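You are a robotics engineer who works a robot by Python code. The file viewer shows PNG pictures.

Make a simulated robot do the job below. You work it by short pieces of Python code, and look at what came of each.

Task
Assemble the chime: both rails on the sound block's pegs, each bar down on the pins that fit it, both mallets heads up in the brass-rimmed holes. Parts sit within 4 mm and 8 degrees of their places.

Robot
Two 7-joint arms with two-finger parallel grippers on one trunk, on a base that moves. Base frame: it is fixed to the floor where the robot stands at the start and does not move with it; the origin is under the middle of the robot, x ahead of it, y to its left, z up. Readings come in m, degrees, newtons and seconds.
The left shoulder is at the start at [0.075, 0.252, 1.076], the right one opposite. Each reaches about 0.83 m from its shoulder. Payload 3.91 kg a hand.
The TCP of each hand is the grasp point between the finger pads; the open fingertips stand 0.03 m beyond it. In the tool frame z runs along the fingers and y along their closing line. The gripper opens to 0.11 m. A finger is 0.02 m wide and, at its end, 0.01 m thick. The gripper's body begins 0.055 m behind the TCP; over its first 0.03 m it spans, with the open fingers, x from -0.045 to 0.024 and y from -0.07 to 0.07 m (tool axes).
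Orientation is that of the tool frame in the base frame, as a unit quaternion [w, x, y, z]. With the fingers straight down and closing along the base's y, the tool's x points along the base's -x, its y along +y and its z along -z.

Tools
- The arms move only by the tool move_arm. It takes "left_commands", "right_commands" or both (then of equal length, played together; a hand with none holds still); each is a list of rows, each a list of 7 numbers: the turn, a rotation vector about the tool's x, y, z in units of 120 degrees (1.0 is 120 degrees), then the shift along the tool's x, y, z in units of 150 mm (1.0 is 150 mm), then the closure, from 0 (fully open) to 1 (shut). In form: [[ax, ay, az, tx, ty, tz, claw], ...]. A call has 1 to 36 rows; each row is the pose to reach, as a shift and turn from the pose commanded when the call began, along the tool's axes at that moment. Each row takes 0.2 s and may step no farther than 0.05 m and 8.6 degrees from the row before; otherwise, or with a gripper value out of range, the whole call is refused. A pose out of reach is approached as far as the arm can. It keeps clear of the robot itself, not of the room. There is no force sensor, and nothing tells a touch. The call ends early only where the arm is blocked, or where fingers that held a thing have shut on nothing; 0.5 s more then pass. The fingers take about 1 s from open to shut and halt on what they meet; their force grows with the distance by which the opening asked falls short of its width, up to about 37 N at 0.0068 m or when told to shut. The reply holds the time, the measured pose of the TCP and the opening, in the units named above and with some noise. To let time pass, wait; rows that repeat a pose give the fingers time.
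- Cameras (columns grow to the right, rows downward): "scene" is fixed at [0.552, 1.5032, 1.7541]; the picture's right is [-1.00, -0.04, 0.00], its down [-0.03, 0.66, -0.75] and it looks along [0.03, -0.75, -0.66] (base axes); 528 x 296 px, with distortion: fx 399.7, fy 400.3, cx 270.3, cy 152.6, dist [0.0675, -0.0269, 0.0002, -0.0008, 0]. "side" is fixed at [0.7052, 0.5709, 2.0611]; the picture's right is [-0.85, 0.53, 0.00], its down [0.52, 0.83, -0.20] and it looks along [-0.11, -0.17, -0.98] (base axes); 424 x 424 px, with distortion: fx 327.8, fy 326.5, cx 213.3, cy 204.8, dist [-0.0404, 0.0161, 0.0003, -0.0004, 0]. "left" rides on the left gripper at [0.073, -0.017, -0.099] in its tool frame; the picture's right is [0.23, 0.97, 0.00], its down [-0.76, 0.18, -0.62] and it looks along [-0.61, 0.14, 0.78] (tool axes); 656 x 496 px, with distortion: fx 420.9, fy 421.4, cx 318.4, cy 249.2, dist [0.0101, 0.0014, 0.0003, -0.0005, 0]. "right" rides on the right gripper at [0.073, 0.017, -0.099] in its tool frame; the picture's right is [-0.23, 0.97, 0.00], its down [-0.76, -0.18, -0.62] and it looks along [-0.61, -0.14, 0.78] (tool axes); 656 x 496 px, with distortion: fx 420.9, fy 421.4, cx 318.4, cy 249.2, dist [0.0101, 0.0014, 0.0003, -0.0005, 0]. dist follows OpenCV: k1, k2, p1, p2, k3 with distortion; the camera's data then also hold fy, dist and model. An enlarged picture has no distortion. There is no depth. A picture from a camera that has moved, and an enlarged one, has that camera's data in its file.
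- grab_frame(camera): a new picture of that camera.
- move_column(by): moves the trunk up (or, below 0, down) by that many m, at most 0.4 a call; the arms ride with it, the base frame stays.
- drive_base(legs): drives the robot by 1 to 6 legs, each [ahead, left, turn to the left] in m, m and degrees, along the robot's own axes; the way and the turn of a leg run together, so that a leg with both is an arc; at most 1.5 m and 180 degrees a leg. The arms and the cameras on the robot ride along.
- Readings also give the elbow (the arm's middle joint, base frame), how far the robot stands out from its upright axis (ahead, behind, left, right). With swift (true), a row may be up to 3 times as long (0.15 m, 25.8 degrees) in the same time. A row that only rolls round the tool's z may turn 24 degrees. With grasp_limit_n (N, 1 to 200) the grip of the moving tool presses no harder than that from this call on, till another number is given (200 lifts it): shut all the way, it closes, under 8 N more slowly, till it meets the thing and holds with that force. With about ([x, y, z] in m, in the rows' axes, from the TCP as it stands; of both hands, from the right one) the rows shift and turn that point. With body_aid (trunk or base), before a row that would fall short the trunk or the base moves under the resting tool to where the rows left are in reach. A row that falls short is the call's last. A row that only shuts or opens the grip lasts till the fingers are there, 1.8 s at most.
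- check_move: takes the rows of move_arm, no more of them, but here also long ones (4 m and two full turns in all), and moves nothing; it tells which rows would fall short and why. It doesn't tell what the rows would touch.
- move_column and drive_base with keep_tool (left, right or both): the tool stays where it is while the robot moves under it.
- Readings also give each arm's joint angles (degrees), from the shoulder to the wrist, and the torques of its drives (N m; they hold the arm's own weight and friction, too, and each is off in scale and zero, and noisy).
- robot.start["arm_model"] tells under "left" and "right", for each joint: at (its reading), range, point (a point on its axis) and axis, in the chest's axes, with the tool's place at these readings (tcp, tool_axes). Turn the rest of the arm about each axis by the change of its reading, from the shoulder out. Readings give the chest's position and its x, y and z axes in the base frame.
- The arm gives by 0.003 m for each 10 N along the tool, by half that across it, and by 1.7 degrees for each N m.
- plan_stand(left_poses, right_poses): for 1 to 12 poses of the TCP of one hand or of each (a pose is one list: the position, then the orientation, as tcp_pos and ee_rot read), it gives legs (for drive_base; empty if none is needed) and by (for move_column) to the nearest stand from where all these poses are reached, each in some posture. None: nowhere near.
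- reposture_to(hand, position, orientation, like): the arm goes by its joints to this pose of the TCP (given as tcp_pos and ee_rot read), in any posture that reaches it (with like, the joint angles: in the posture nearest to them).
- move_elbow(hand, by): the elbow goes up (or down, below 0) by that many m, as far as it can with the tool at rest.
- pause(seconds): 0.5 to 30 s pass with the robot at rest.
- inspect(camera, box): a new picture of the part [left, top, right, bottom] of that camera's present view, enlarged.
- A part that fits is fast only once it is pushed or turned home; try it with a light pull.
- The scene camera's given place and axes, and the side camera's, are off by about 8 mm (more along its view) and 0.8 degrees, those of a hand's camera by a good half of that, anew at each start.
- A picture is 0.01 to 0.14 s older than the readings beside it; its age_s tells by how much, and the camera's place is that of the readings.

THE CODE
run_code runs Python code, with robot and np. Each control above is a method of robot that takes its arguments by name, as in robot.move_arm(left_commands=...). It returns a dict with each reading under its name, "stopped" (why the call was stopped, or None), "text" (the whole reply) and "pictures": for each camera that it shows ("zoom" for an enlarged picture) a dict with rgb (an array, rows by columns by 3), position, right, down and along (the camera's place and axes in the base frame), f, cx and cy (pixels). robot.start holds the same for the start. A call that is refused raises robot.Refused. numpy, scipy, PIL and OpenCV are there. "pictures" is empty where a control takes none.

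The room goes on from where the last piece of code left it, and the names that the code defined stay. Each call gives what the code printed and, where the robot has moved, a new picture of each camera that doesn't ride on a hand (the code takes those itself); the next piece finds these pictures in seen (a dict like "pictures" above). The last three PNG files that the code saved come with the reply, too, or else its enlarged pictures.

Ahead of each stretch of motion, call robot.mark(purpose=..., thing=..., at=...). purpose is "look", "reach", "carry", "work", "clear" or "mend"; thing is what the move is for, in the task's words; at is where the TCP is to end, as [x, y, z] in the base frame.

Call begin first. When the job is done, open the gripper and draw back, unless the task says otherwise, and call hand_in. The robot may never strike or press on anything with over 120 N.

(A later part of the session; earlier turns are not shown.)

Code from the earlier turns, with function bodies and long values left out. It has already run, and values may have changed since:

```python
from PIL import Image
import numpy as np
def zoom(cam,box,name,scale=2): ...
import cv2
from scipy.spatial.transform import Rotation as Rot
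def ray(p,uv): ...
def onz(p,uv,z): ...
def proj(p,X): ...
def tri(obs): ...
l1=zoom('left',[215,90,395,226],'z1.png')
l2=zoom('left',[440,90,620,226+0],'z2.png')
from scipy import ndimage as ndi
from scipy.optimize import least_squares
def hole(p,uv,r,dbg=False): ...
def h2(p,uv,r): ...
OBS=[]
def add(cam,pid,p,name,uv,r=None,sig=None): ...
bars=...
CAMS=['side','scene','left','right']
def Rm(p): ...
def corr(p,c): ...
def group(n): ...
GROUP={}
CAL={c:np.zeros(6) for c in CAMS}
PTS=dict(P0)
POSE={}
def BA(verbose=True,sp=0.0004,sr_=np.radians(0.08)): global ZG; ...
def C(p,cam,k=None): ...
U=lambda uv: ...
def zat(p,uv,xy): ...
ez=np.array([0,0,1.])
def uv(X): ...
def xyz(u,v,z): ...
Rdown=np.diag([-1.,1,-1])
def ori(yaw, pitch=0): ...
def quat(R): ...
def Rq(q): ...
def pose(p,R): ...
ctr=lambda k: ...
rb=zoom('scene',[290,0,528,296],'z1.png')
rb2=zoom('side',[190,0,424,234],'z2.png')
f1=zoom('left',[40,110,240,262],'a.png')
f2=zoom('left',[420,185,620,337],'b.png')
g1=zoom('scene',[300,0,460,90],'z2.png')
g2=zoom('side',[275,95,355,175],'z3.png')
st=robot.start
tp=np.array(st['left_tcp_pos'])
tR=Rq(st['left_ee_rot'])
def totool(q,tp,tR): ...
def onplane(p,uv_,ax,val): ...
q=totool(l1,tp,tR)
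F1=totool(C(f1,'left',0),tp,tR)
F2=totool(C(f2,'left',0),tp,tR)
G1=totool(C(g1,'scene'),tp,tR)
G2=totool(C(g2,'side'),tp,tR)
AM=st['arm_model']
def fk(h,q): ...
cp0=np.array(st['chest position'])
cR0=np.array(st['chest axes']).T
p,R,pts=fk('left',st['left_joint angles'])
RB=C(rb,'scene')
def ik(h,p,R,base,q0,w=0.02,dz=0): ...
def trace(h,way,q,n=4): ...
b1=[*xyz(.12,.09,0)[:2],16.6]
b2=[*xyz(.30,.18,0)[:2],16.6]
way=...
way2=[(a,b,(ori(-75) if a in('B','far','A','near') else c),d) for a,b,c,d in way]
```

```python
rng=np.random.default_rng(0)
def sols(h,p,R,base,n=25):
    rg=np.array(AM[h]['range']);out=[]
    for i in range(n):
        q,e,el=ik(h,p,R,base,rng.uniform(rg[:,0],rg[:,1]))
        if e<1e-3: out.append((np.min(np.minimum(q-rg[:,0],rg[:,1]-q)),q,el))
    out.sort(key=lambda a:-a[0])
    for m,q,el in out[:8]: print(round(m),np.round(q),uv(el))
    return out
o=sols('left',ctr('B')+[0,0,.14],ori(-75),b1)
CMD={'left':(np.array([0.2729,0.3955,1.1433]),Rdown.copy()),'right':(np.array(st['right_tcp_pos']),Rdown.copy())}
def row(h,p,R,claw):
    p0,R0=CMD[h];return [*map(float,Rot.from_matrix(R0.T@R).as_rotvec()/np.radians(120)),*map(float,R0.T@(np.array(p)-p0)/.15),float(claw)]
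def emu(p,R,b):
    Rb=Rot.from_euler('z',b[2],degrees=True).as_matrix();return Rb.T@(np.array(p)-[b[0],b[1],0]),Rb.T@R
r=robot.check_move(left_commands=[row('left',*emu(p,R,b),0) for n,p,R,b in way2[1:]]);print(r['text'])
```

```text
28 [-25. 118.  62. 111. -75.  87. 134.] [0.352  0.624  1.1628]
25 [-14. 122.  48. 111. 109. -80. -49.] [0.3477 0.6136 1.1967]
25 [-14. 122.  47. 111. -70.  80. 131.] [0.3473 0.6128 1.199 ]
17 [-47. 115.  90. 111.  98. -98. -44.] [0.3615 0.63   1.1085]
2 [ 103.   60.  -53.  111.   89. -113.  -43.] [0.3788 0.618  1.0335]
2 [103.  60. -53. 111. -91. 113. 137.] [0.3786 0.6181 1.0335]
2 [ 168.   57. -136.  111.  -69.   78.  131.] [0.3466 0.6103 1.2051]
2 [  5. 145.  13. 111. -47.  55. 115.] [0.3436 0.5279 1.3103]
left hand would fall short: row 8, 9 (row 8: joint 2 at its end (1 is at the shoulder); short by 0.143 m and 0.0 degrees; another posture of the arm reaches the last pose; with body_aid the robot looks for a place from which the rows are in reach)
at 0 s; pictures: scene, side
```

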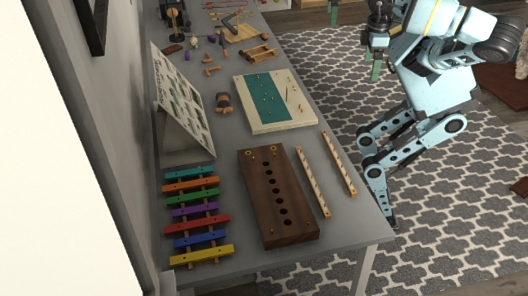

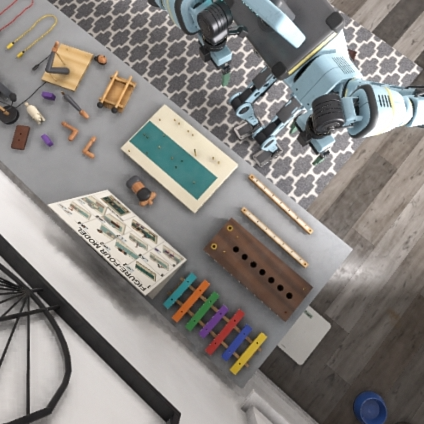

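```python
b0=[0,0,0];b2=[*xyz(.27,.12,0)[:2],0]
way=[('st',tp,tR,b0),('A',ctr('A')+[0,0,.012],ori(-77),b0),('near',xyz(.68,.474,.885),ori(-70),b0),('B',ctr('B')+[0,0,.012],ori(-75),b0),('far',xyz(.77,.474,.885),ori(-77),b2),
('red',ctr('red')+[0,0,.016],ori(16.6,10),b2),('s6',PTS['s6']+[0,0,.045],ori(16.6,10),b2),('yel',ctr('yellow')+[0,0,.016],ori(16.6,10),b2),('teal',ctr('teal')+[0,0,.016],ori(16.6,10),b2),('s0',PTS['s0']+[0,0,.045],ori(16.6,10),b2)]
trace('left',way,np.array(st['left_joint angles']))
print(robot.check_move(left_commands=[row('left',*emu(p,R,b),0) for n,p,R,b in way[1:]])['text'])
GAP={'left':.11,'right':.11};LAST=st;LOG=[]
claw=lambda g:float(np.clip(1-g/.11,0,1))
def plan(h,pts,R=None,gap=None,v=.04,blend=.04,rot=(0,1),gw=(0,1),w=7.5,nmin=2):
    """smooth path through pts (corners rounded); rot/gw: part of the path in which to turn / change the opening"""
    p0,R0=CMD[h];R=R0 if R is None else R;g0=GAP[h];gap=g0 if gap is None else gap
    W=[p0]+[np.array(p,float) for p in pts];D=[W[0]]
    for i in range(1,len(W)-1):
        a,b,c=W[i-1],W[i],W[i+1];la,lc=np.linalg.norm(a-b),np.linalg.norm(c-b)
        ra=min(blend,la*.5);rc=min(blend,lc*.5)
        A=b+(a-b)/la*ra;Cc=b+(c-b)/lc*rc
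        D+=[(1-t)**2*A+2*t*(1-t)*b+t*t*Cc for t in np.linspace(0,1,15)]
    D=np.array(D+[W[-1]]);s=np.r_[0,np.cumsum(np.linalg.norm(np.diff(D,axis=0),axis=1)+1e-9)];L=s[-1]
    rv=Rot.from_matrix(R@R0.T).as_rotvec();ang=np.degrees(np.linalg.norm(rv))
    for n in range(nmin,80):
        k=np.arange(n);sp=np.minimum(1,np.minimum((k+1)/2.5,(n-k)/3.));f=np.cumsum(sp)/sp.sum()
        fr=np.clip((f-rot[0])/(rot[1]-rot[0]),0,1)
        if np.diff(np.r_[0,f]).max()*L<=v and np.diff(np.r_[0,fr]).max()*ang<=w: break
    fg=np.clip((f-gw[0])/(gw[1]-gw[0]),0,1)
    return [(np.array([np.interp(a*L,s,D[:,j]) for j in range(3)]),Rot.from_rotvec(rv*b).as_matrix()@R0,g0+(gap-g0)*c) for a,b,c in zip(f,fr,fg)]
def report(h,r):
    p=np.array(r[h+'_tcp_pos']);R=Rq(r[h+'_ee_rot'])
    print(f"t={r['time']} stop={r['stopped']} uvz={uv(p)} err(mm,uvz)={np.round(uv(p-CMD[h][0])*1e3,1)} rot err={np.round(uv(np.degrees(Rot.from_matrix(R@CMD[h][1].T).as_rotvec())),2)} gap={r[h+'_finger_gap']}\n   q={r[h+'_joint angles']} tq={r[h+'_joint torques']}")
    if r['stopped'] or 'short' in r['text']: print(r['text'])
def run(h,T,**kw):
    global LAST
    r=robot.move_arm(**{h+'_commands':[row(h,p,R,claw(g)) for p,R,g in T]},**kw)
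    CMD[h]=(T[-1][0],T[-1][1]);GAP[h]=T[-1][2];LAST=r;LOG.append((h,CMD[h],r));report(h,r);return r
def go(h,pts,R=None,gap=None,kw={},**k): return run(h,plan(h,pts,R,gap,**k),**kw)
def grip(h,g,**kw): return run(h,[(CMD[h][0],CMD[h][1],g)],**kw)
def mark(p,t,a): robot.mark(purpose=p,thing=t,at=[float(x) for x in a])
yawof=lambda a,b:np.degrees(np.arctan2((b-a)[1],(b-a)[0]))
gA=ctr('A')+[0,0,.014];RA=ori(yawof(PTS['A0'],PTS['A1'])-180)
mark('reach','rail',gA)
r=go('left',[gA+[0,0,.13],gA+[0,0,.065]],RA,.045,rot=(0,.9))
print(r['text'],r['pictures'].keys())
def snap(h,name='h.png'):
    p=robot.grab_frame(camera=h)['pictures'][h];Image.fromarray(p['rgb']).resize((1312,992),Image.LANCZOS).save(name);return p
h1=snap('left');q=totool(h1,np.array(r['left_tcp_pos']),Rq(r['left_ee_rot']));print(q['position'],q['along'])
```

```text
st [ 62. 129.   1. 124. 138. -98.  26.] 0.0 elbow [0.1404 0.4921 1.2702]
A [ 55. 102. -41. 122.  90. -70. -51.] 0.0 elbow [0.2392 0.5363 1.1282]
near [  94.   63.  -40.   56.   66. -103.  -86.] 0.0 elbow [0.3774 0.4524 1.0186]
B [ 70.  82. -41.  90.  83. -88. -69.] 0.0 elbow [0.2943 0.5162 1.0372]
far [ 69.  95. -41. 118.  92. -86. -52.] 0.0 elbow [0.5216 0.656  1.0955]
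red [ 84.  63. -41.  71.  67. -89.  16.] 0.0 elbow [0.6385 0.5725 0.9904]
s6 [ 79. 121. -65. 118.  99. -60.  18.] 0.0 elbow [0.4051 0.6564 1.1838]
yel [ 94.  68. -55.  53.  77. -82.  -1.] 0.0 elbow [0.6328 0.5873 1.0235]
teal [ 98.  46. -61.  80.  65. -91.  44.] 0.0 elbow [0.7018 0.4864 0.99  ]
s0 [ 90.  82. -56. 140.  80. -92.  73.] 0.0 elbow [0.5744 0.6325 1.0524]
every row is in reach
t=3.5 stop=None uvz=[0.4713 0.3601 0.9007] err(mm,uvz)=[-1.2 -2.6 -1.3] rot err=[-0.2   0.28 -0.3 ] gap=0.0441
   q=[65.0, 103.8, -38.7, 123.1, 97.7, -80.2, -52.6] tq=[5.59, 13.57, 7.94, -0.81, 0.0, -0.12, 0.1]
time: 3.5
left_tcp_pos: [0.3488, 0.4797, 0.9007]
left_ee_rot: [0.0, 0.622, 0.783, -0.003]
left_finger_gap: 0.0441
left_joint angles: [65.0, 103.8, -38.7, 123.1, 97.7, -80.2, -52.6]
left_joint torques: [5.59, 13.57, 7.94, -0.81, 0.0, -0.12, 0.1]
left_elbow: [0.0611, 0.58, 1.1393]
right_tcp_pos: [0.3635, 0.0284, 1.1483]
right_ee_rot: [0.001, 0.0, 1.0, 0.0]
right_finger_gap: 0.11
right_joint angles: [143.3, 4.8, -66.3, 94.0, -64.6, 112.0, -81.2]
right_joint torques: [14.46, 1.2, 8.18, -2.77, 0.0, 0.06, -0.04]
right_elbow: [0.3799, -0.2564, 1.2125]
left joints allow a turn about the tool's z of: [120.0, -250.0]
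trunk travel left (down, up): [-0.34, 0.175]
robot x, y, heading: [0.0019, 0.0006, -0.1]
stands out: [0.451, 0.309, 0.65, 0.321]
chest position: [0.0577, 0.0003, 1.0861]
chest axes: [[0.8536, 0.0, -0.521], [0.0, 1.0, 0.0], [0.521, 0.0, 0.8536]] dict_keys([])
[ 0.0754 -0.0169 -0.0991] [-0.6069  0.1429  0.7818]
at 4 s; pictures: scene, side, h.png
```

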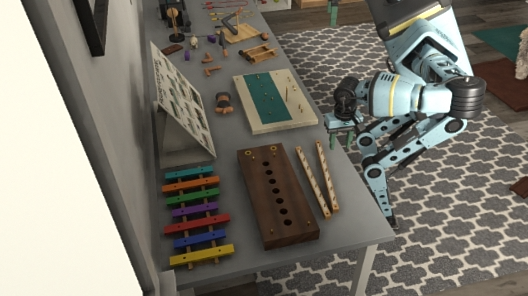

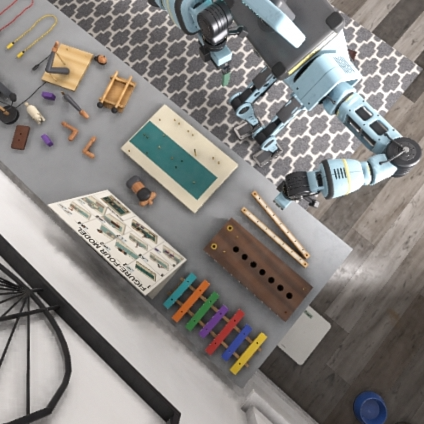

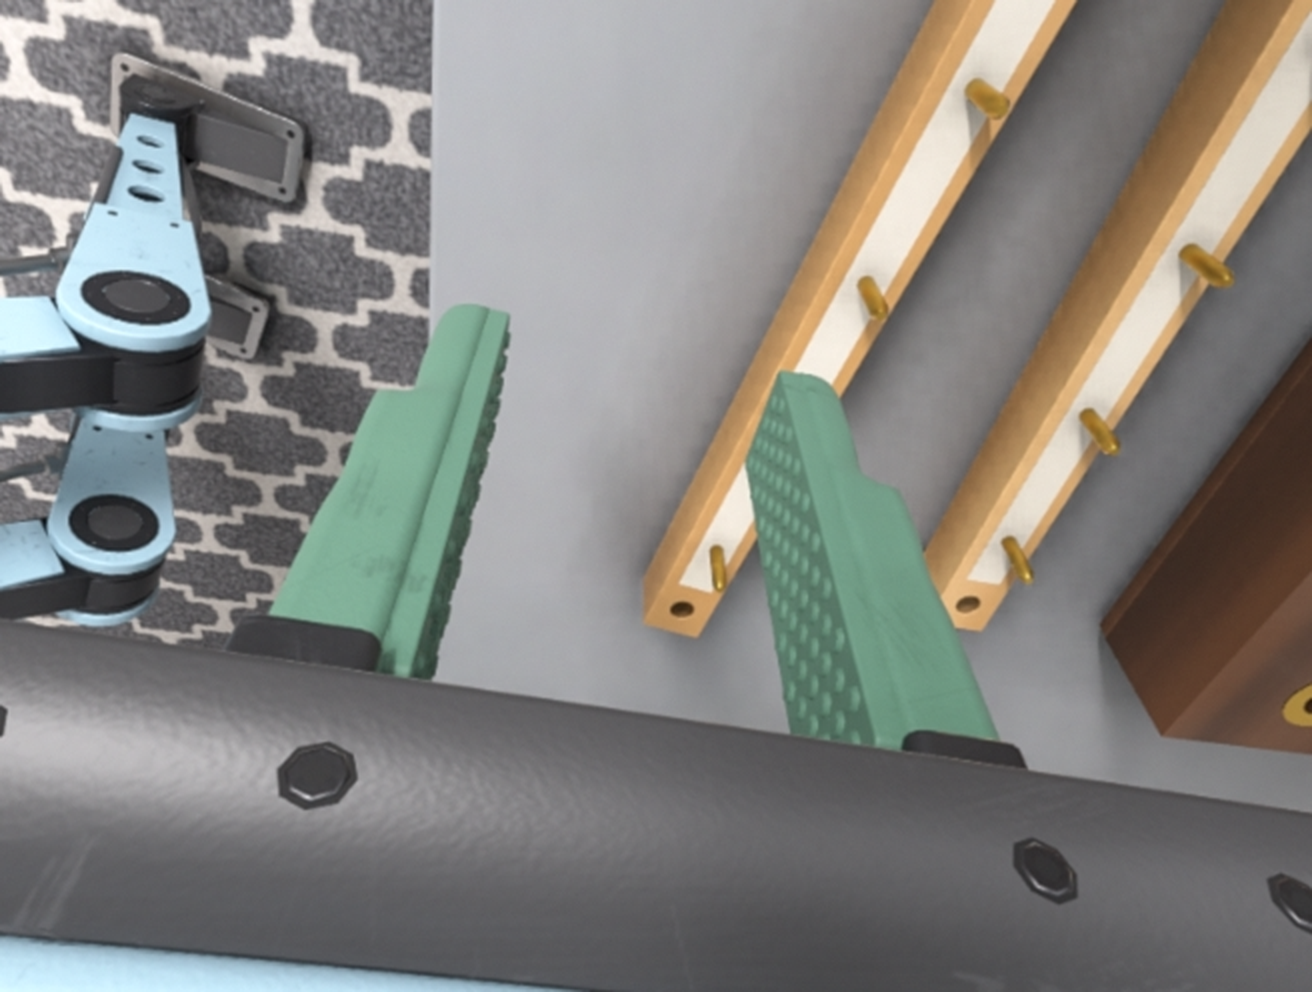

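```python
sv=dict(CMD);sg=dict(GAP);CMD['left']=(tp,Rdown);GAP['left']=.11
T=plan('left',[gA+[0,0,.13],gA+[0,0,.065]],RA,.045,rot=(0,.9));print(np.array([t[0] for t in T]))
CMD.update(sv);GAP.update(sg)
zr_=zoom('side',[225,175,325,275],'z1.png');sr_=zoom('scene',[255,135,410,222],'z2.png')
a=seen['side']['rgb'].astype(float);b=st['pictures']['side']['rgb'].astype(float)
Image.fromarray(np.clip(np.abs(a-b)*3,0,255).astype(np.uint8)).resize((848,848)).save('z3.png')
p=robot.grab_frame(camera='left')['pictures']['left'];print(p['position'],h1['position'],p['along'],h1['along'])
```

```text
[[0.2762 0.3992 1.1358]
 [0.2827 0.4066 1.1208]
 [0.2908 0.4159 1.102 ]
 [0.2989 0.4251 1.0832]
 [0.307  0.4344 1.0645]
 [0.3152 0.4437 1.0457]
 [0.3233 0.4529 1.027 ]
 [0.3314 0.4622 1.0082]
 [0.3392 0.4711 0.9891]
 [0.3453 0.478  0.9687]
 [0.3487 0.4819 0.9469]
 [0.3492 0.4825 0.9245]
 [0.3492 0.4825 0.9095]
 [0.3492 0.4825 0.902 ]]
[0.3156 0.5498 0.9996] [0.3156 0.5498 0.9996] [ 0.2737 -0.5625 -0.7802] [ 0.2736 -0.5625 -0.7802]
at 4 s; pictures: z1.png, z2.png, z3.png
```

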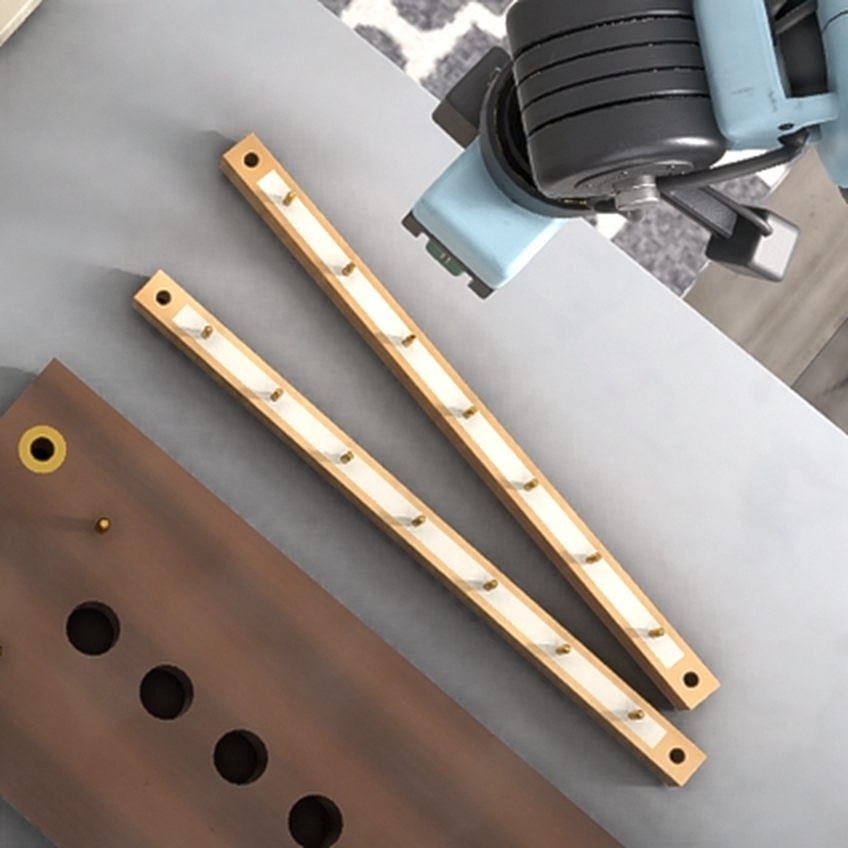

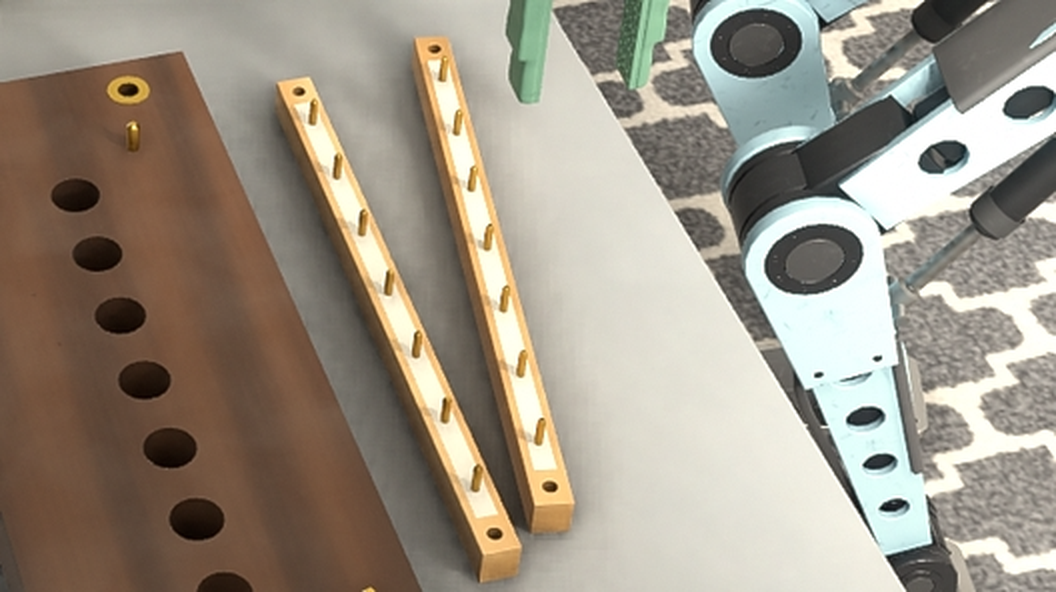

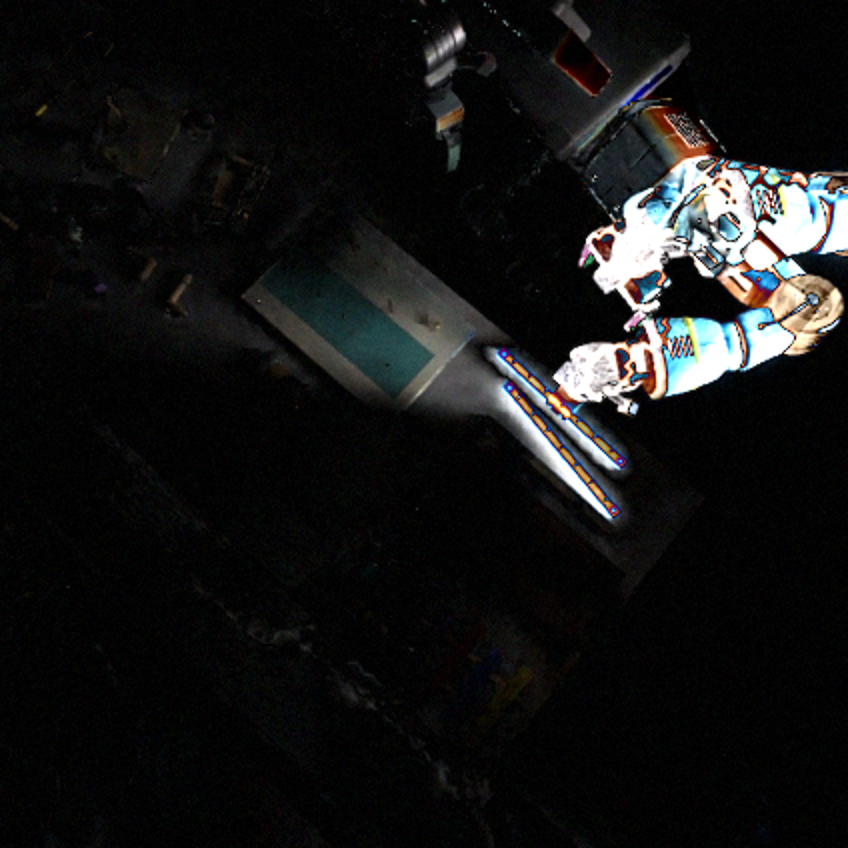

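```python
GROUP.update({'D0':'rail','D1':'rail'})
for n,u in [('D0',(251,160)),('D1',(691,679)),('B0',(163,297)),('B1',(677,755))]: add('side',None,zr_,n,u,8)
for n,u in [('D0',(434,48)),('D1',(549,487)),('B0',(299,91)),('B1',(495,534))]: add('scene',None,sr_,n,u,6.5)
for n in('D0','D1'): PTS[n]=onz(C(zr_,'side'),[o[4] for o in OBS if o[3]==n][0],ZG['rail'])
SZ={'left':(656,496),'right':(656,496),'side':(424,424),'scene':(528,296)}
def zoomat(cam,X,mag=4,name=None,full=None):
    full=full or robot.grab_frame(camera=cam)['pictures'][cam]
    c=proj(C(full,cam),X);W,H=SZ[cam];w,h=W/mag,H/mag
    l=int(np.clip(c[0]-w/2,0,W-w));t=int(np.clip(c[1]-h/2,0,H-h))
    p=robot.inspect(camera=cam,box=[l,t,int(l+w),int(t+h)])['pictures']['zoom']
    if name: 
        im=Image.fromarray(p['rgb']);im.resize((im.width*2,im.height*2),Image.LANCZOS).save(name)
    return p
def rad(n): return .0118 if n[0]=='s' and n[1].isdigit() else .0056 if n.startswith('mh') else .0032 if n[:-1] in bars else .0037
def findhole(p,q,X,r,search=None):
    """dark blob nearest the predicted place"""
    c=proj(q,X);rp=r*p['f']/((X-q['position'])@q['along'])*.92
    s=int(search*p['f']/((X-q['position'])@q['along'])) if search else int(rp*.8)+3
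    g=p['rgb'].astype(float).max(2);d=ndi.gaussian_filter(g,rp*.55)-ndi.gaussian_filter(g,rp*1.1)
    x0,y0=max(0,int(c[0])-s),max(0,int(c[1])-s);w=d[y0:int(c[1])+s+1,x0:int(c[0])+s+1]
    j,i=np.unravel_index(w.argmin(),w.shape)
    h,info=hole(p,(x0+i,y0+j),rp);return h,info,c,rp
def tile(p,c,rp,marks=(),n=220):
    k=n/(6*rp);M=np.array([[k,0,n/2-k*c[0]],[0,k,n/2-k*c[1]]]);im=cv2.warpAffine(p['rgb'],M,(n,n),flags=cv2.INTER_CUBIC)
    for m,col in marks: cv2.drawMarker(im,tuple(int(round(a)) for a in M@np.r_[m,1]),col,cv2.MARKER_CROSS,12,1)
    return im
def look(cam,pid,ns,mag=4,name='t.png',search=None):
    full=robot.grab_frame(camera=cam)['pictures'][cam];out=[];tiles=[]
    for n in ns:
        try:
            p=zoomat(cam,PTS[n],mag,full=full);q=C(p,cam);h,info,c,rp=findhole(p,q,PTS[n],rad(n),search)
        except Exception as e: print(n,'fail',str(e)[:60]);continue
        ok=info[2]<.25 and .6<info[1]/2/rp<1.7
        print(cam,n,'d(mm uv)',np.round(uv(onz(q,h,PTS[n][2])-PTS[n])[:2]*1e3,2),np.round(info,2),ok)
        tiles.append(tile(p,h,rp,[(h,(0,255,0)),(c,(255,0,0))]))
        if ok: out.append((cam,pid,p,n,h,.4))
    if tiles: Image.fromarray(np.hstack(tiles)).save(name)
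    return out
o=look('left',1,['D0','B0']);OBS+=o
add('left',1,h1,'c00',(1163,737),sig=.5)
BA()
for k in ['D','B']:
    d=PTS[k+'1']-PTS[k+'0'];print(k,np.linalg.norm(d),yawof(PTS[k+'0'],PTS[k+'1']),ctr(k))
```

```text
side D0 [250.8543 159.603 ] [7.13 7.21 0.07]
side D1 [690.5842 679.2333] [7.26 7.83 0.05]
side B0 [163.0239 297.1769] [7.15 7.2  0.06]
side B1 [676.8151 755.4834] [7.47 7.96 0.05]
scene D0 [434.1036  48.6767] [3.93 6.1  0.1 ]
scene D1 [549.558  486.2807] [5.37 7.7  0.07]
scene B0 [298.5442  91.196 ] [4.21 5.68 0.04]
scene B1 [494.214  533.2509] [5.88 7.77 0.06]
left D0 d(mm uv) [1.43 3.05] [33.14 47.63  0.15] True
left B0 d(mm uv) [-1.26  0.57] [30.89 50.73  0.21] True
rms 1.3528089067086002
side [-0.0062 -0.0002 -0.0115 -0.0009 -0.0026  0.0016] +- [0.0029 0.0025 0.0051 0.0018 0.0021 0.0029]
scene [ 0.0038  0.006  -0.0128 -0.0065  0.0025  0.0084] +- [0.0035 0.0027 0.0055 0.0007 0.0023 0.0022]
left [-0.0023 -0.0013 -0.0016  0.0071 -0.0056 -0.0023] +- [0.0011 0.0021 0.0026 0.002  0.0025 0.0026]
right [ 0.  0.  0.  0.  0. -0.] +- [0.0028 0.0027 0.005  0.0044 0.0044 0.0044]
{'bar': (np.float64(0.815), np.float64(0.0037)), 'block': (np.float64(0.8422), np.float64(0.0036)), 'rail': (np.float64(0.8156), np.float64(0.0037))}
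 big side None D0 [0.5859 1.7434]
 big side None D1 [ 0.1575 -1.6882]
 big scene None D0 [-2.4751  3.0713]
 big scene None D1 [-0.685   2.1805]
D 0.30597932456232513 96.77416310703224 [0.3961 0.5484 0.8156]
B 0.3088034389742267 105.0988881450073 [0.4442 0.5768 0.8156]
at 4 s; pictures: t.png
```

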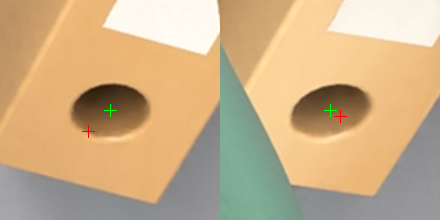

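```python
GROUP.pop('D0');GROUP.pop('D1')
BA()
for k in ['D','B']:
    d=PTS[k+'1']-PTS[k+'0'];print(k,np.linalg.norm(d),yawof(PTS[k+'0'],PTS[k+'1']),PTS[k+'0'],PTS[k+'1'])
a=zoomat('scene',PTS['D1'],6,'z1.png');b=zoomat('scene',(PTS['D0']+PTS['B0'])/2,6,'z2.png');c=zoomat('left',(PTS['D0']+PTS['B0'])/2+[0,.02,0],2,'z3.png')
```

```text
rms 1.2475446648024775
side [-0.0071 -0.0001 -0.0119 -0.0009 -0.002   0.0013] +- [0.003  0.0025 0.0053 0.0018 0.0021 0.0029]
scene [ 0.0037  0.0058 -0.0133 -0.0066  0.0025  0.0082] +- [0.0035 0.0028 0.0057 0.0007 0.0023 0.0022]
left [-0.0023 -0.0015 -0.0018  0.0066 -0.0055 -0.0023] +- [0.0012 0.0022 0.0026 0.002  0.0025 0.0026]
right [ 0. -0.  0. -0. -0. -0.] +- [0.0027 0.0027 0.0049 0.0044 0.0044 0.0044]
{'bar': (np.float64(0.815), np.float64(0.0037)), 'block': (np.float64(0.8423), np.float64(0.0037)), 'rail': (np.float64(0.8156), np.float64(0.0037))}
 big side None D0 [0.5225 1.7122]
 big scene None D0 [-2.4721  3.1308]
 big scene None D1 [-1.3996  0.1577]
D 0.3068203383368856 96.56003932282954 [0.4141 0.3964 0.8155] [0.3791 0.7012 0.8193]
B 0.3089113587428683 105.11224286978495 [0.4845 0.4278 0.8156] [0.404  0.726  0.8156]
at 4 s; pictures: z1.png, z2.png, z3.png
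```

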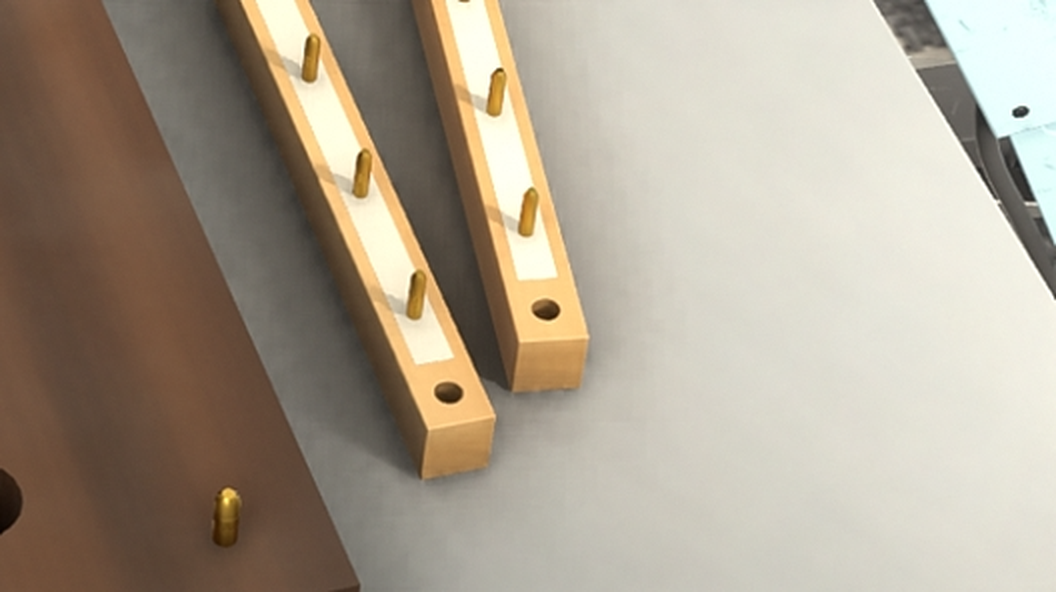

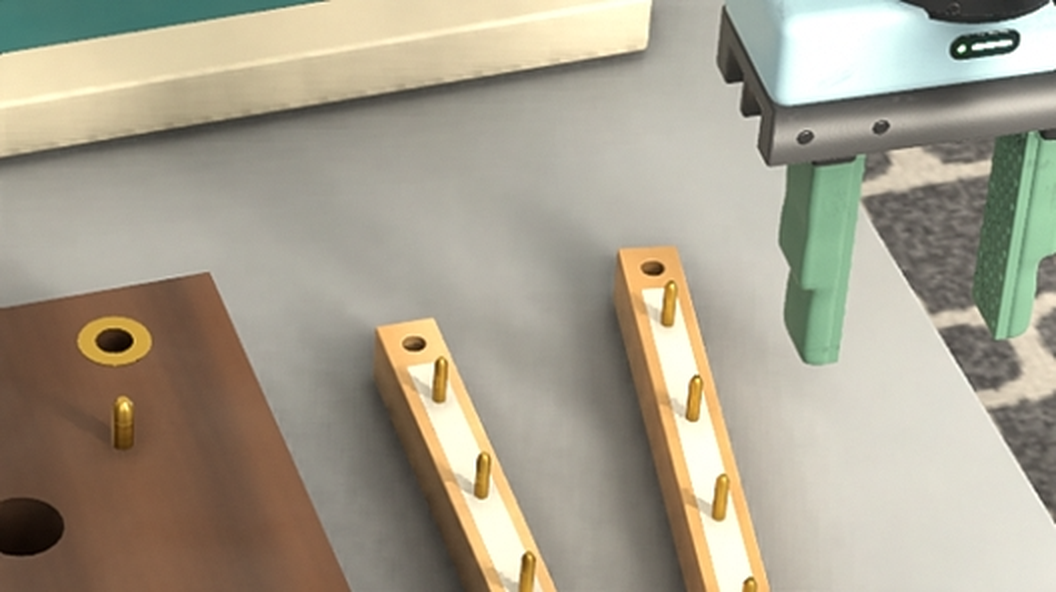

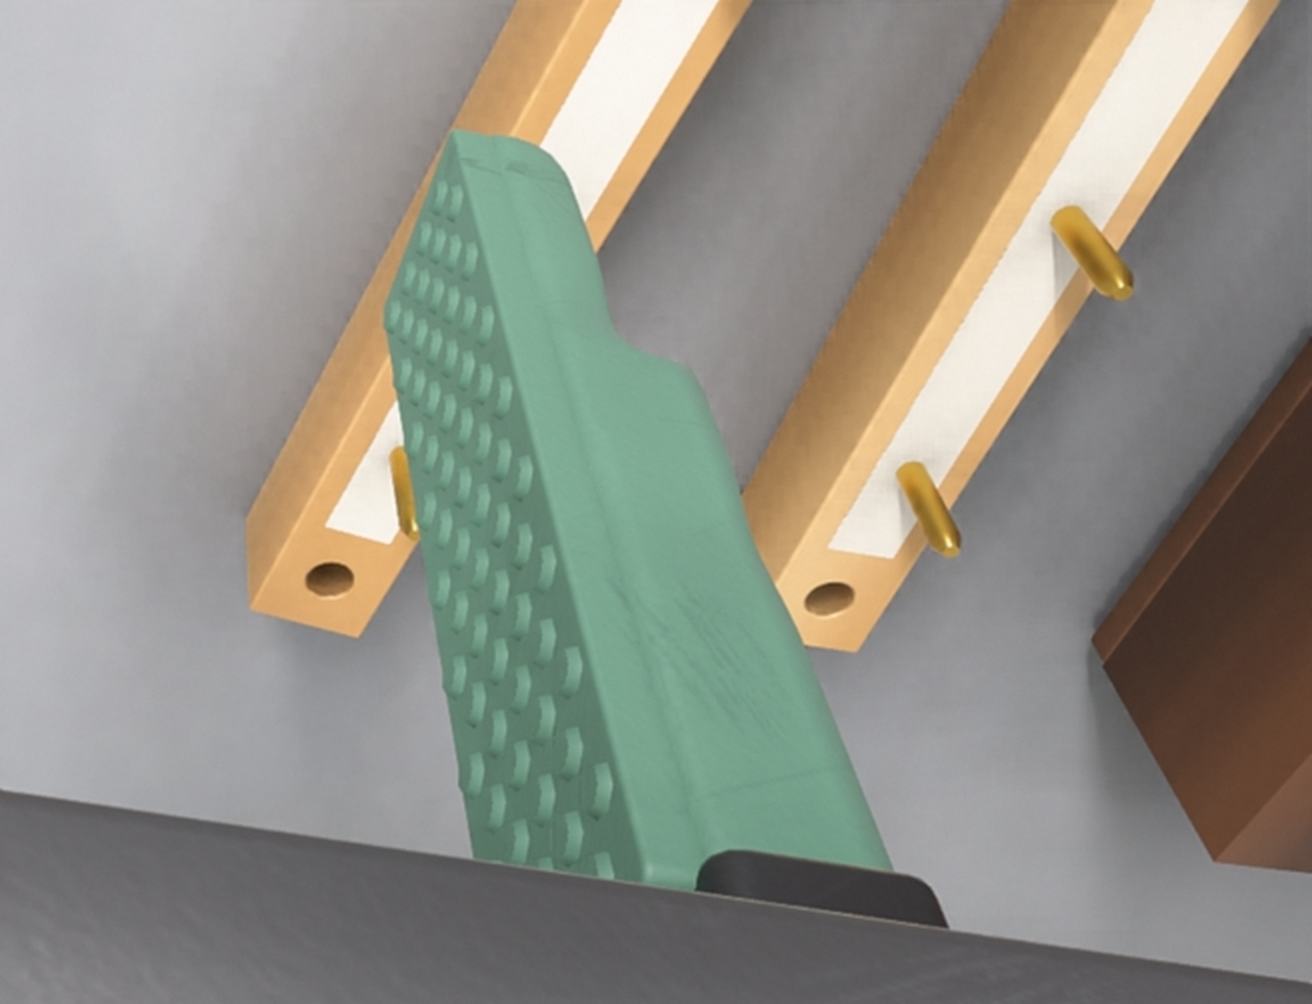

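```python
OBS=[o for o in OBS if o[3] not in('D0','D1') and not (o[1]==1) and o[2] is not zr_ and o[2] is not sr_]
BA()
GROUP.update({'D0':'rail','D1':'rail'})
PTS['D0']=onz(C(b,'scene'),U((652,268)),ZG['rail']);PTS['D1']=onz(C(a,'scene'),U((546,309)),ZG['rail'])
o1=look('side',None,['D0','D1','B0','B1','mh0','s6'],6,'z1.png');o2=look('scene',None,['D0','D1','B0','B1','mh0','s6'],6,'z2.png');o3=look('left',1,['D0','B0'],4,'z3.png')
import time;time.sleep(1)
look('side',None,['D0','D1','B0','B1'],6,'z1.png');
```

```text
rms 0.40290971323990943
side [-0.0018  0.0019 -0.0011  0.0008 -0.0026  0.0012] +- [0.0034 0.0032 0.0054 0.0019 0.0022 0.003 ]
scene [ 0.0051  0.002   0.0006 -0.0066  0.0039  0.0068] +- [0.0039 0.0033 0.0064 0.0007 0.0024 0.0022]
left [-0.0007  0.0007 -0.0001  0.0058 -0.0033 -0.    ] +- [0.0025 0.0026 0.0034 0.0021 0.0025 0.0026]
right [-0. -0.  0. -0. -0.  0.] +- [0.0028 0.0027 0.005  0.0044 0.0044 0.0044]
{'bar': (np.float64(0.8218), np.float64(0.004)), 'block': (np.float64(0.8491), np.float64(0.004)), 'rail': (np.float64(0.823), np.float64(0.0041))}
side D0 d(mm uv) [3.31 2.97] [10.27 10.78  0.07] True
side D1 d(mm uv) [3.22 2.89] [10.79 11.38  0.06] True
side B0 d(mm uv) [0.17 0.04] [10.43 10.77  0.06] True
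side B1 d(mm uv) [-0.   0.2] [10.93 11.49  0.07] True
side mh0 d(mm uv) [-0.05  0.2 ] [17.21 17.39  0.06] True
side s6 d(mm uv) [0.08 0.25] [38.93 41.23  0.1 ] True
scene D0 d(mm uv) [-0.39 -0.11] [ 7.45 11.38  0.11] True
scene D1 d(mm uv) [0.13 0.02] [10.39 13.97  0.08] True
scene B0 d(mm uv) [0.16 0.21] [ 7.75 11.56  0.11] True
scene B1 d(mm uv) [-0.05 -0.17] [10.82 14.38  0.08] True
scene mh0 d(mm uv) [-0.25 -0.14] [12.35 18.71  0.09] True
scene s6 d(mm uv) [-0.08  0.  ] [39.5  50.04  0.09] True
left D0 d(mm uv) [4.73 5.74] [33.04 47.92  0.14] True
left B0 d(mm uv) [-1.25  0.57] [30.91 50.89  0.25] False
side D0 d(mm uv) [3.31 2.97] [10.26 10.82  0.07] True
side D1 d(mm uv) [3.21 2.89] [10.79 11.39  0.06] True
side B0 d(mm uv) [0.18 0.04] [10.43 10.76  0.07] True
side B1 d(mm uv) [-0.   0.2] [10.94 11.51  0.07] True
at 4 s; pictures: z2.png, z3.png, z1.png
```

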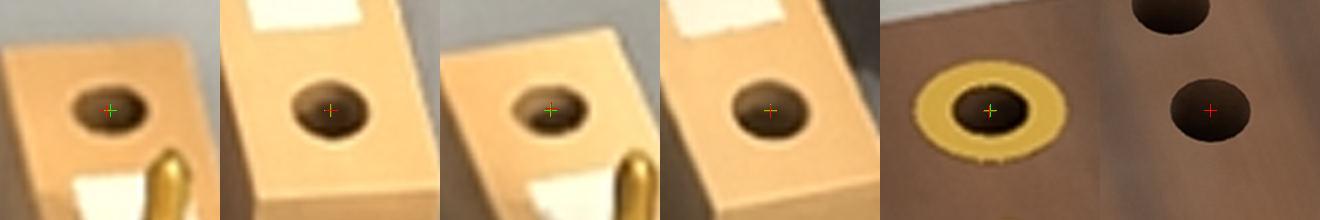

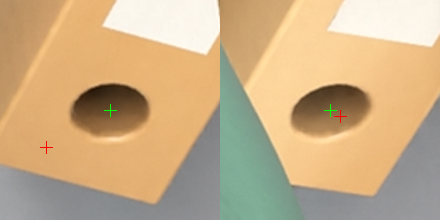

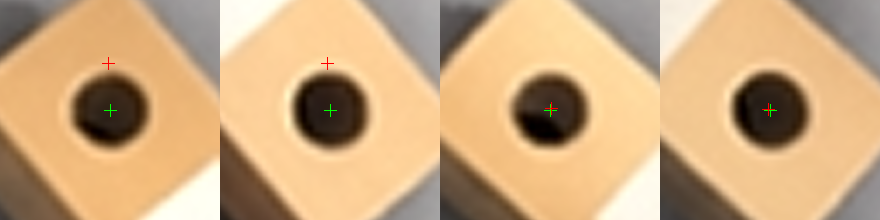

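```python
OBS+=[o for o in o1+o2 if o[3][0]!='D']
for n in('D0','D1'): PTS[n]=PTS[n]+xyz(.007,.006,0)
gA=ctr('D')+[0,0,.014];RA=ori(yawof(PTS['D0'],PTS['D1'])-180)
mark('reach','rail',gA)
r=go('left',[gA+[0,0,.055]],RA,.036,v=.025)
h2_=snap('left');q=totool(h2_,np.array(r['left_tcp_pos']),Rq(r['left_ee_rot']));print(q['position'],q['along'])
o1=look('side',None,['D0','D1','B0','B1'],6,'z1.png');o2=look('scene',None,['D0','D1','B0','B1'],6,'z2.png');o3=look('left',2,['D0','B0','mh0','s0'],4,'z3.png');h2_=snap('left')
```

```text
t=5.3 stop=None uvz=[0.5398 0.4169 0.8923] err(mm,uvz)=[-0.   0.7  0.3] rot err=[0.2  0.12 0.07] gap=0.0372
   q=[63.3, 94.3, -34.1, 103.9, 93.0, -87.2, -72.1] tq=[6.81, 14.31, 8.64, -0.23, -0.16, -0.09, 0.11]
[ 0.0752 -0.0171 -0.0974] [-0.6073  0.1409  0.7818]
side D0 d(mm uv) [-0.88 -0.63] [10.22 10.81  0.08] True
side D1 d(mm uv) [-1.18 -0.39] [10.77 11.46  0.05] True
side B0 d(mm uv) [ 0.18 -0.  ] [10.41 10.8   0.07] True
side B1 d(mm uv) [-0.03  0.19] [10.87 11.47  0.07] True
scene D0 d(mm uv) [-0.83  6.66] [ 3.8  20.69  0.32] False
scene D1 d(mm uv) [-1.24 -0.48] [10.48 14.05  0.06] True
scene B0 d(mm uv) [0.17 0.21] [ 7.85 11.63  0.09] True
scene B1 d(mm uv) [-0.05 -0.17] [10.79 14.38  0.09] True
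left D0 d(mm uv) [3.33 3.94] [53.45 59.25  3.97] False
left B0 d(mm uv) [-1.87  1.33] [27.05 29.19  1.46] False
left mh0 d(mm uv) [ 3.88 -2.13] [90.35 97.34  6.29] False
s0 fail attempt to get argmin of an empty sequence
at 5 s; pictures: scene, side, z2.png, z3.png, h.png
```

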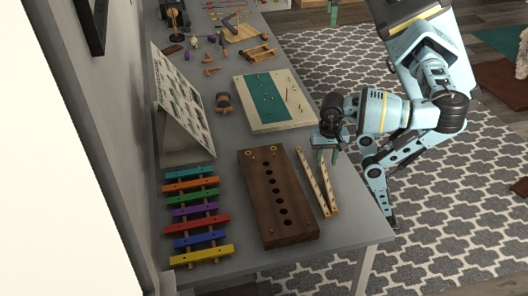

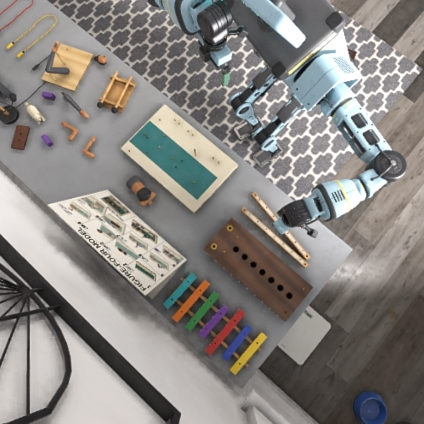

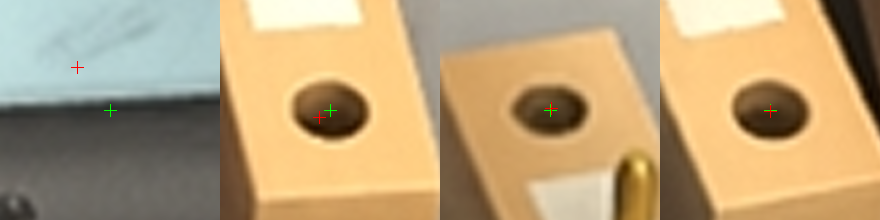

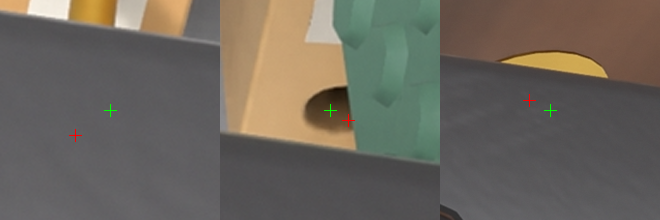

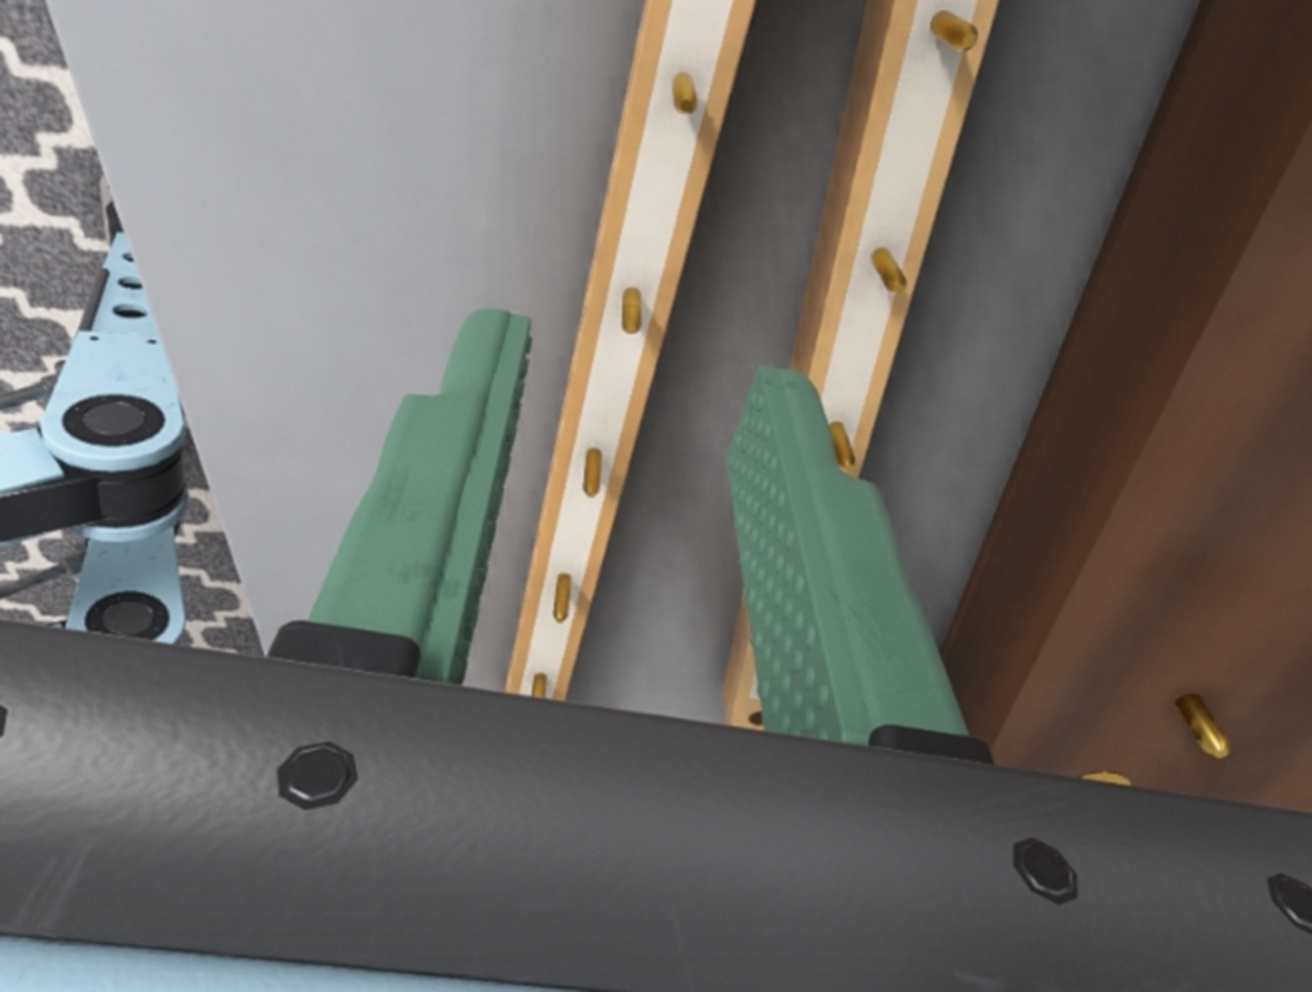

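```python
OBS+=[o for o in o1+o2 if o[3][0]=='D']
PAR={'pinh':.016,'step':.1386,'fw':.0098,'fd':.0005,'fz':.027}
PRI={'pinh':(.016,.002),'step':(.1386,.001),'fw':(.0098,.0004),'fd':(.0005,.0006),'fz':(.028,.002)}
DER={}
for rl in 'ABD':
    for k in range(7):
        for s,hh in(('b',0),('t',1)):
            DER[f'{rl}{s}{k}']=(lambda P,A,rl=rl,k=k,hh=hh:P(rl+'0')+(P(rl+'1')-P(rl+'0'))*(.5+(k-3)*A['step'])+ez*(A['pinh']*hh))
def fing(sx,sy,g):
    n=f'f{sx}{sy}{g}';DER[n]=lambda P,A:np.array([sx*A['fw'],sy*(g/2+A['fd']),A['fz']]);return n
NOMR={'left':Rm({'right':[.2265,.974,0],'down':[-.7615,.177,-.6235],'along':[-.6073,.1413,.7818]})}
NOMR['right']=Rm({'right':[-.2265,.974,0],'down':[-.7615,-.177,-.6235],'along':[-.6073,-.1413,.7818]})
NOMP={'left':np.array([.073,-.017,-.099]),'right':np.array([.073,.017,-.099])}
def intool(p,h):
    q=dict(p);q['position']=NOMP[h];q['right'],q['down'],q['along']=NOMR[h].T;return q
def toolfrom(p,h):
    R=Rm(p)@NOMR[h].T;return p['position']-R@NOMP[h],R
def BA(verbose=True,sp=0.0006,sr_=np.radians(0.1)):
    global ZG
    names=sorted({o[3] for o in OBS}-set(DER));gs=sorted({group(n) for n in names}-{None});pids=sorted({o[1] for o in OBS if o[1] is not None})
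    idx={};x0=[]
    for c in CAMS: idx[c]=len(x0);x0+=list(CAL[c])
    for a in PAR: idx['a',a]=len(x0);x0.append(PAR[a])
    for g in gs: idx['g',g]=len(x0);x0.append(np.mean([PTS[n][2] for n in names if group(n)==g]))
    for n in names: idx['p',n]=len(x0);x0+=list(PTS[n][:2 if group(n) else 3])
    for k in pids: idx['k',k]=len(x0);x0+=list(POSE.get(k,np.zeros(6)))
    II={n:[idx['p',n],idx['p',n]+1,idx['g',group(n)] if group(n) else idx['p',n]+2] for n in names}
    def pt(x,n):
        if n in DER: return DER[n](lambda m:x[II[m]],{a:x[idx['a',a]] for a in PAR})
        return x[II[n]]
    bypic={}
    for o in OBS: bypic.setdefault(id(o[2]),[]).append(o)
    pre=[(L,Rm(L[0][2]),np.array([o[4] for o in L]),np.array([[o[5]] for o in L])) for L in bypic.values()]
    def res(x):
        R=[]
        for L,R0,UV,S in pre:
            cam,k,p=L[0][:3];c=x[idx[cam]:idx[cam]+6]
            if k is not None: c=c+x[idx['k',k]:idx['k',k]+6]
            q=dict(p);q['position']=p['position']+R0@c[:3];q['right'],q['down'],q['along']=(R0@cv2.Rodrigues(c[3:6].copy())[0]).T
            R.append(((proj(q,np.array([pt(x,o[3]) for o in L]))-UV)/S).ravel())
        for c in CAMS:
            s=1 if c in('side','scene') else .55
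            R.append(x[idx[c]:idx[c]+6]/(s*np.array([.005,.005,.009,.008,.008,.008])))
        for k in pids: R.append(x[idx['k',k]:idx['k',k]+6]/np.array([sp]*3+[sr_]*3))
        R.append([(x[idx['a',a]]-PRI[a][0])/PRI[a][1] for a in PAR])
        R.append([(np.linalg.norm(pt(x,'s6')-pt(x,'s0'))-.252)/.0003])
        return np.concatenate(R)
    s=least_squares(res,np.array(x0),x_scale=1e-3,loss='soft_l1',f_scale=2.5,max_nfev=25);x=s.x
    sd=np.sqrt(np.diag(np.linalg.pinv(s.jac.T@s.jac)))
    for c in CAMS: CAL[c]=x[idx[c]:idx[c]+6]
    for a in PAR: PAR[a]=x[idx['a',a]]
    for n in names+list(DER):
        try: PTS[n]=pt(x,n)
        except KeyError: pass
    for k in pids: POSE[k]=x[idx['k',k]:idx['k',k]+6]
    ZG={g:x[idx['g',g]] for g in gs}
    if verbose:
        print('rms',np.sqrt(np.mean(s.fun**2)),{a:round(float(v),4) for a,v in PAR.items()})
        for c in CAMS: print(c,CAL[c],'+-',sd[idx[c]:idx[c]+6])
        for k in pids[-4:]: print('pose',k,POSE[k])
        print({g:(round(float(ZG[g]),4),round(float(sd[idx['g',g]]),4)) for g in gs})
        for j,o in enumerate([o for L in bypic.values() for o in L]):
            e=s.fun[2*j:2*j+2]
            if np.abs(e).max()>3: print(' big',o[0],o[1],o[3],e*o[5])
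for n,u in {'Db4':(682,84),'Dt4':(686,104),'Db3':(631,296),'Dt3':(631,328),'Db2':(593,456),'Dt2':(592,491),'Db1':(564,581),'Dt1':(561,619),'Bb4':(943,23),'Bt4':(966,40),'Bb3':(882,259),'Bt3':(898,288)}.items(): add('left',2,h2_,n,u)
add('left',1,h1,'B0',(968,604),10)
for n,u in {'c00':(1163,737),'Bb2':(1193,257),'Bt2':(1225,279),'Bb1':(1090,418),'Bt1':(1112,448),'Bb0':(1010,544),'Bt0':(1027,580)}.items(): add('left',1,h1,n,u)
for n,u in {'Ab0':(348,282),'Ab1':(647,280),'Ab2':(945,278),'Ab3':(1243,276),'At0':(339,326),'At1':(644,324),'At2':(949,322),'At3':(1255,320)}.items(): add('left',0,l1,n,u)
for n,u in {'Ab5':(204,271),'Ab6':(504,269),'At5':(234,316),'At6':(544,315),'Bt6':(799,975)}.items(): add('left',0,l2,n,u)
f1t,f2t,h1t,h2t=[intool(p,'left') for p in(f1,f2,h1,h2_)]
for p,n,u in [(f1t,fing(1,-1,.11),(358,80)),(f1t,fing(-1,-1,.11),(362,256)),(f2t,fing(1,1,.11),(858-656,62)),(f2t,fing(-1,1,.11),(778-656,203))]: OBS.append(('left',None,p,n,np.array(u,float),3))
for p,n,u in [(h1t,fing(1,-1,.0445),(510,313)),(h1t,fing(1,1,.0445),(780,371)),(h1t,fing(-1,1,.0445),(745,462)),(h2t,fing(1,-1,.037),(530,318)),(h2t,fing(1,1,.037),(759,366)),(h2t,fing(-1,1,.037),(726,458))]: add('left',None,p,n,u,sig=1.2)
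BA()
print(ctr('D'),uv(ctr('D')),yawof(PTS['D0'],PTS['D1']),np.linalg.norm(PTS['D1']-PTS['D0']),CMD['left'][0],toolfrom(h2_,'left')[0])
```

```text
left B0 [967.4625 603.9881] [ 7.73 12.34  0.11]
rms 0.599506503088697 {'pinh': 0.0152, 'step': 0.1387, 'fw': 0.0097, 'fd': 0.0006, 'fz': 0.0268}
side [ 0.0001  0.0024  0.0014  0.0002 -0.0032  0.0012] +- [0.0024 0.0023 0.0023 0.0018 0.0019 0.0021]
scene [ 0.0062  0.0039  0.0019 -0.0067  0.0034  0.0071] +- [0.0025 0.0016 0.002  0.0006 0.0018 0.0016]
left [ 0.001  -0.0009  0.0013  0.0048 -0.0047 -0.0005] +- [0.0003 0.0011 0.0015 0.0019 0.0021 0.0017]
right [-0. -0. -0.  0.  0. -0.] +- [0.0027 0.0028 0.005  0.0044 0.0044 0.0044]
pose 0 [0.0001 0.     0.0001 0.0004 0.0002 0.0001]
pose 1 [ 0.0001 -0.     -0.0002 -0.0003  0.0003 -0.0008]
pose 2 [-0.0001  0.0002  0.0002  0.0002 -0.0007  0.0007]
{'bar': (0.8204, 0.0019), 'block': (0.8476, 0.0019), 'rail': (0.8214, 0.0019)}
[0.3973 0.5534 0.8214] [0.5388 0.4168 0.8214] 96.4999826815208 0.3040881587224706 [0.3984 0.5531 0.892 ] [0.3978 0.5558 0.8907]
at 5 s; pictures: none, as the robot has not moved
```

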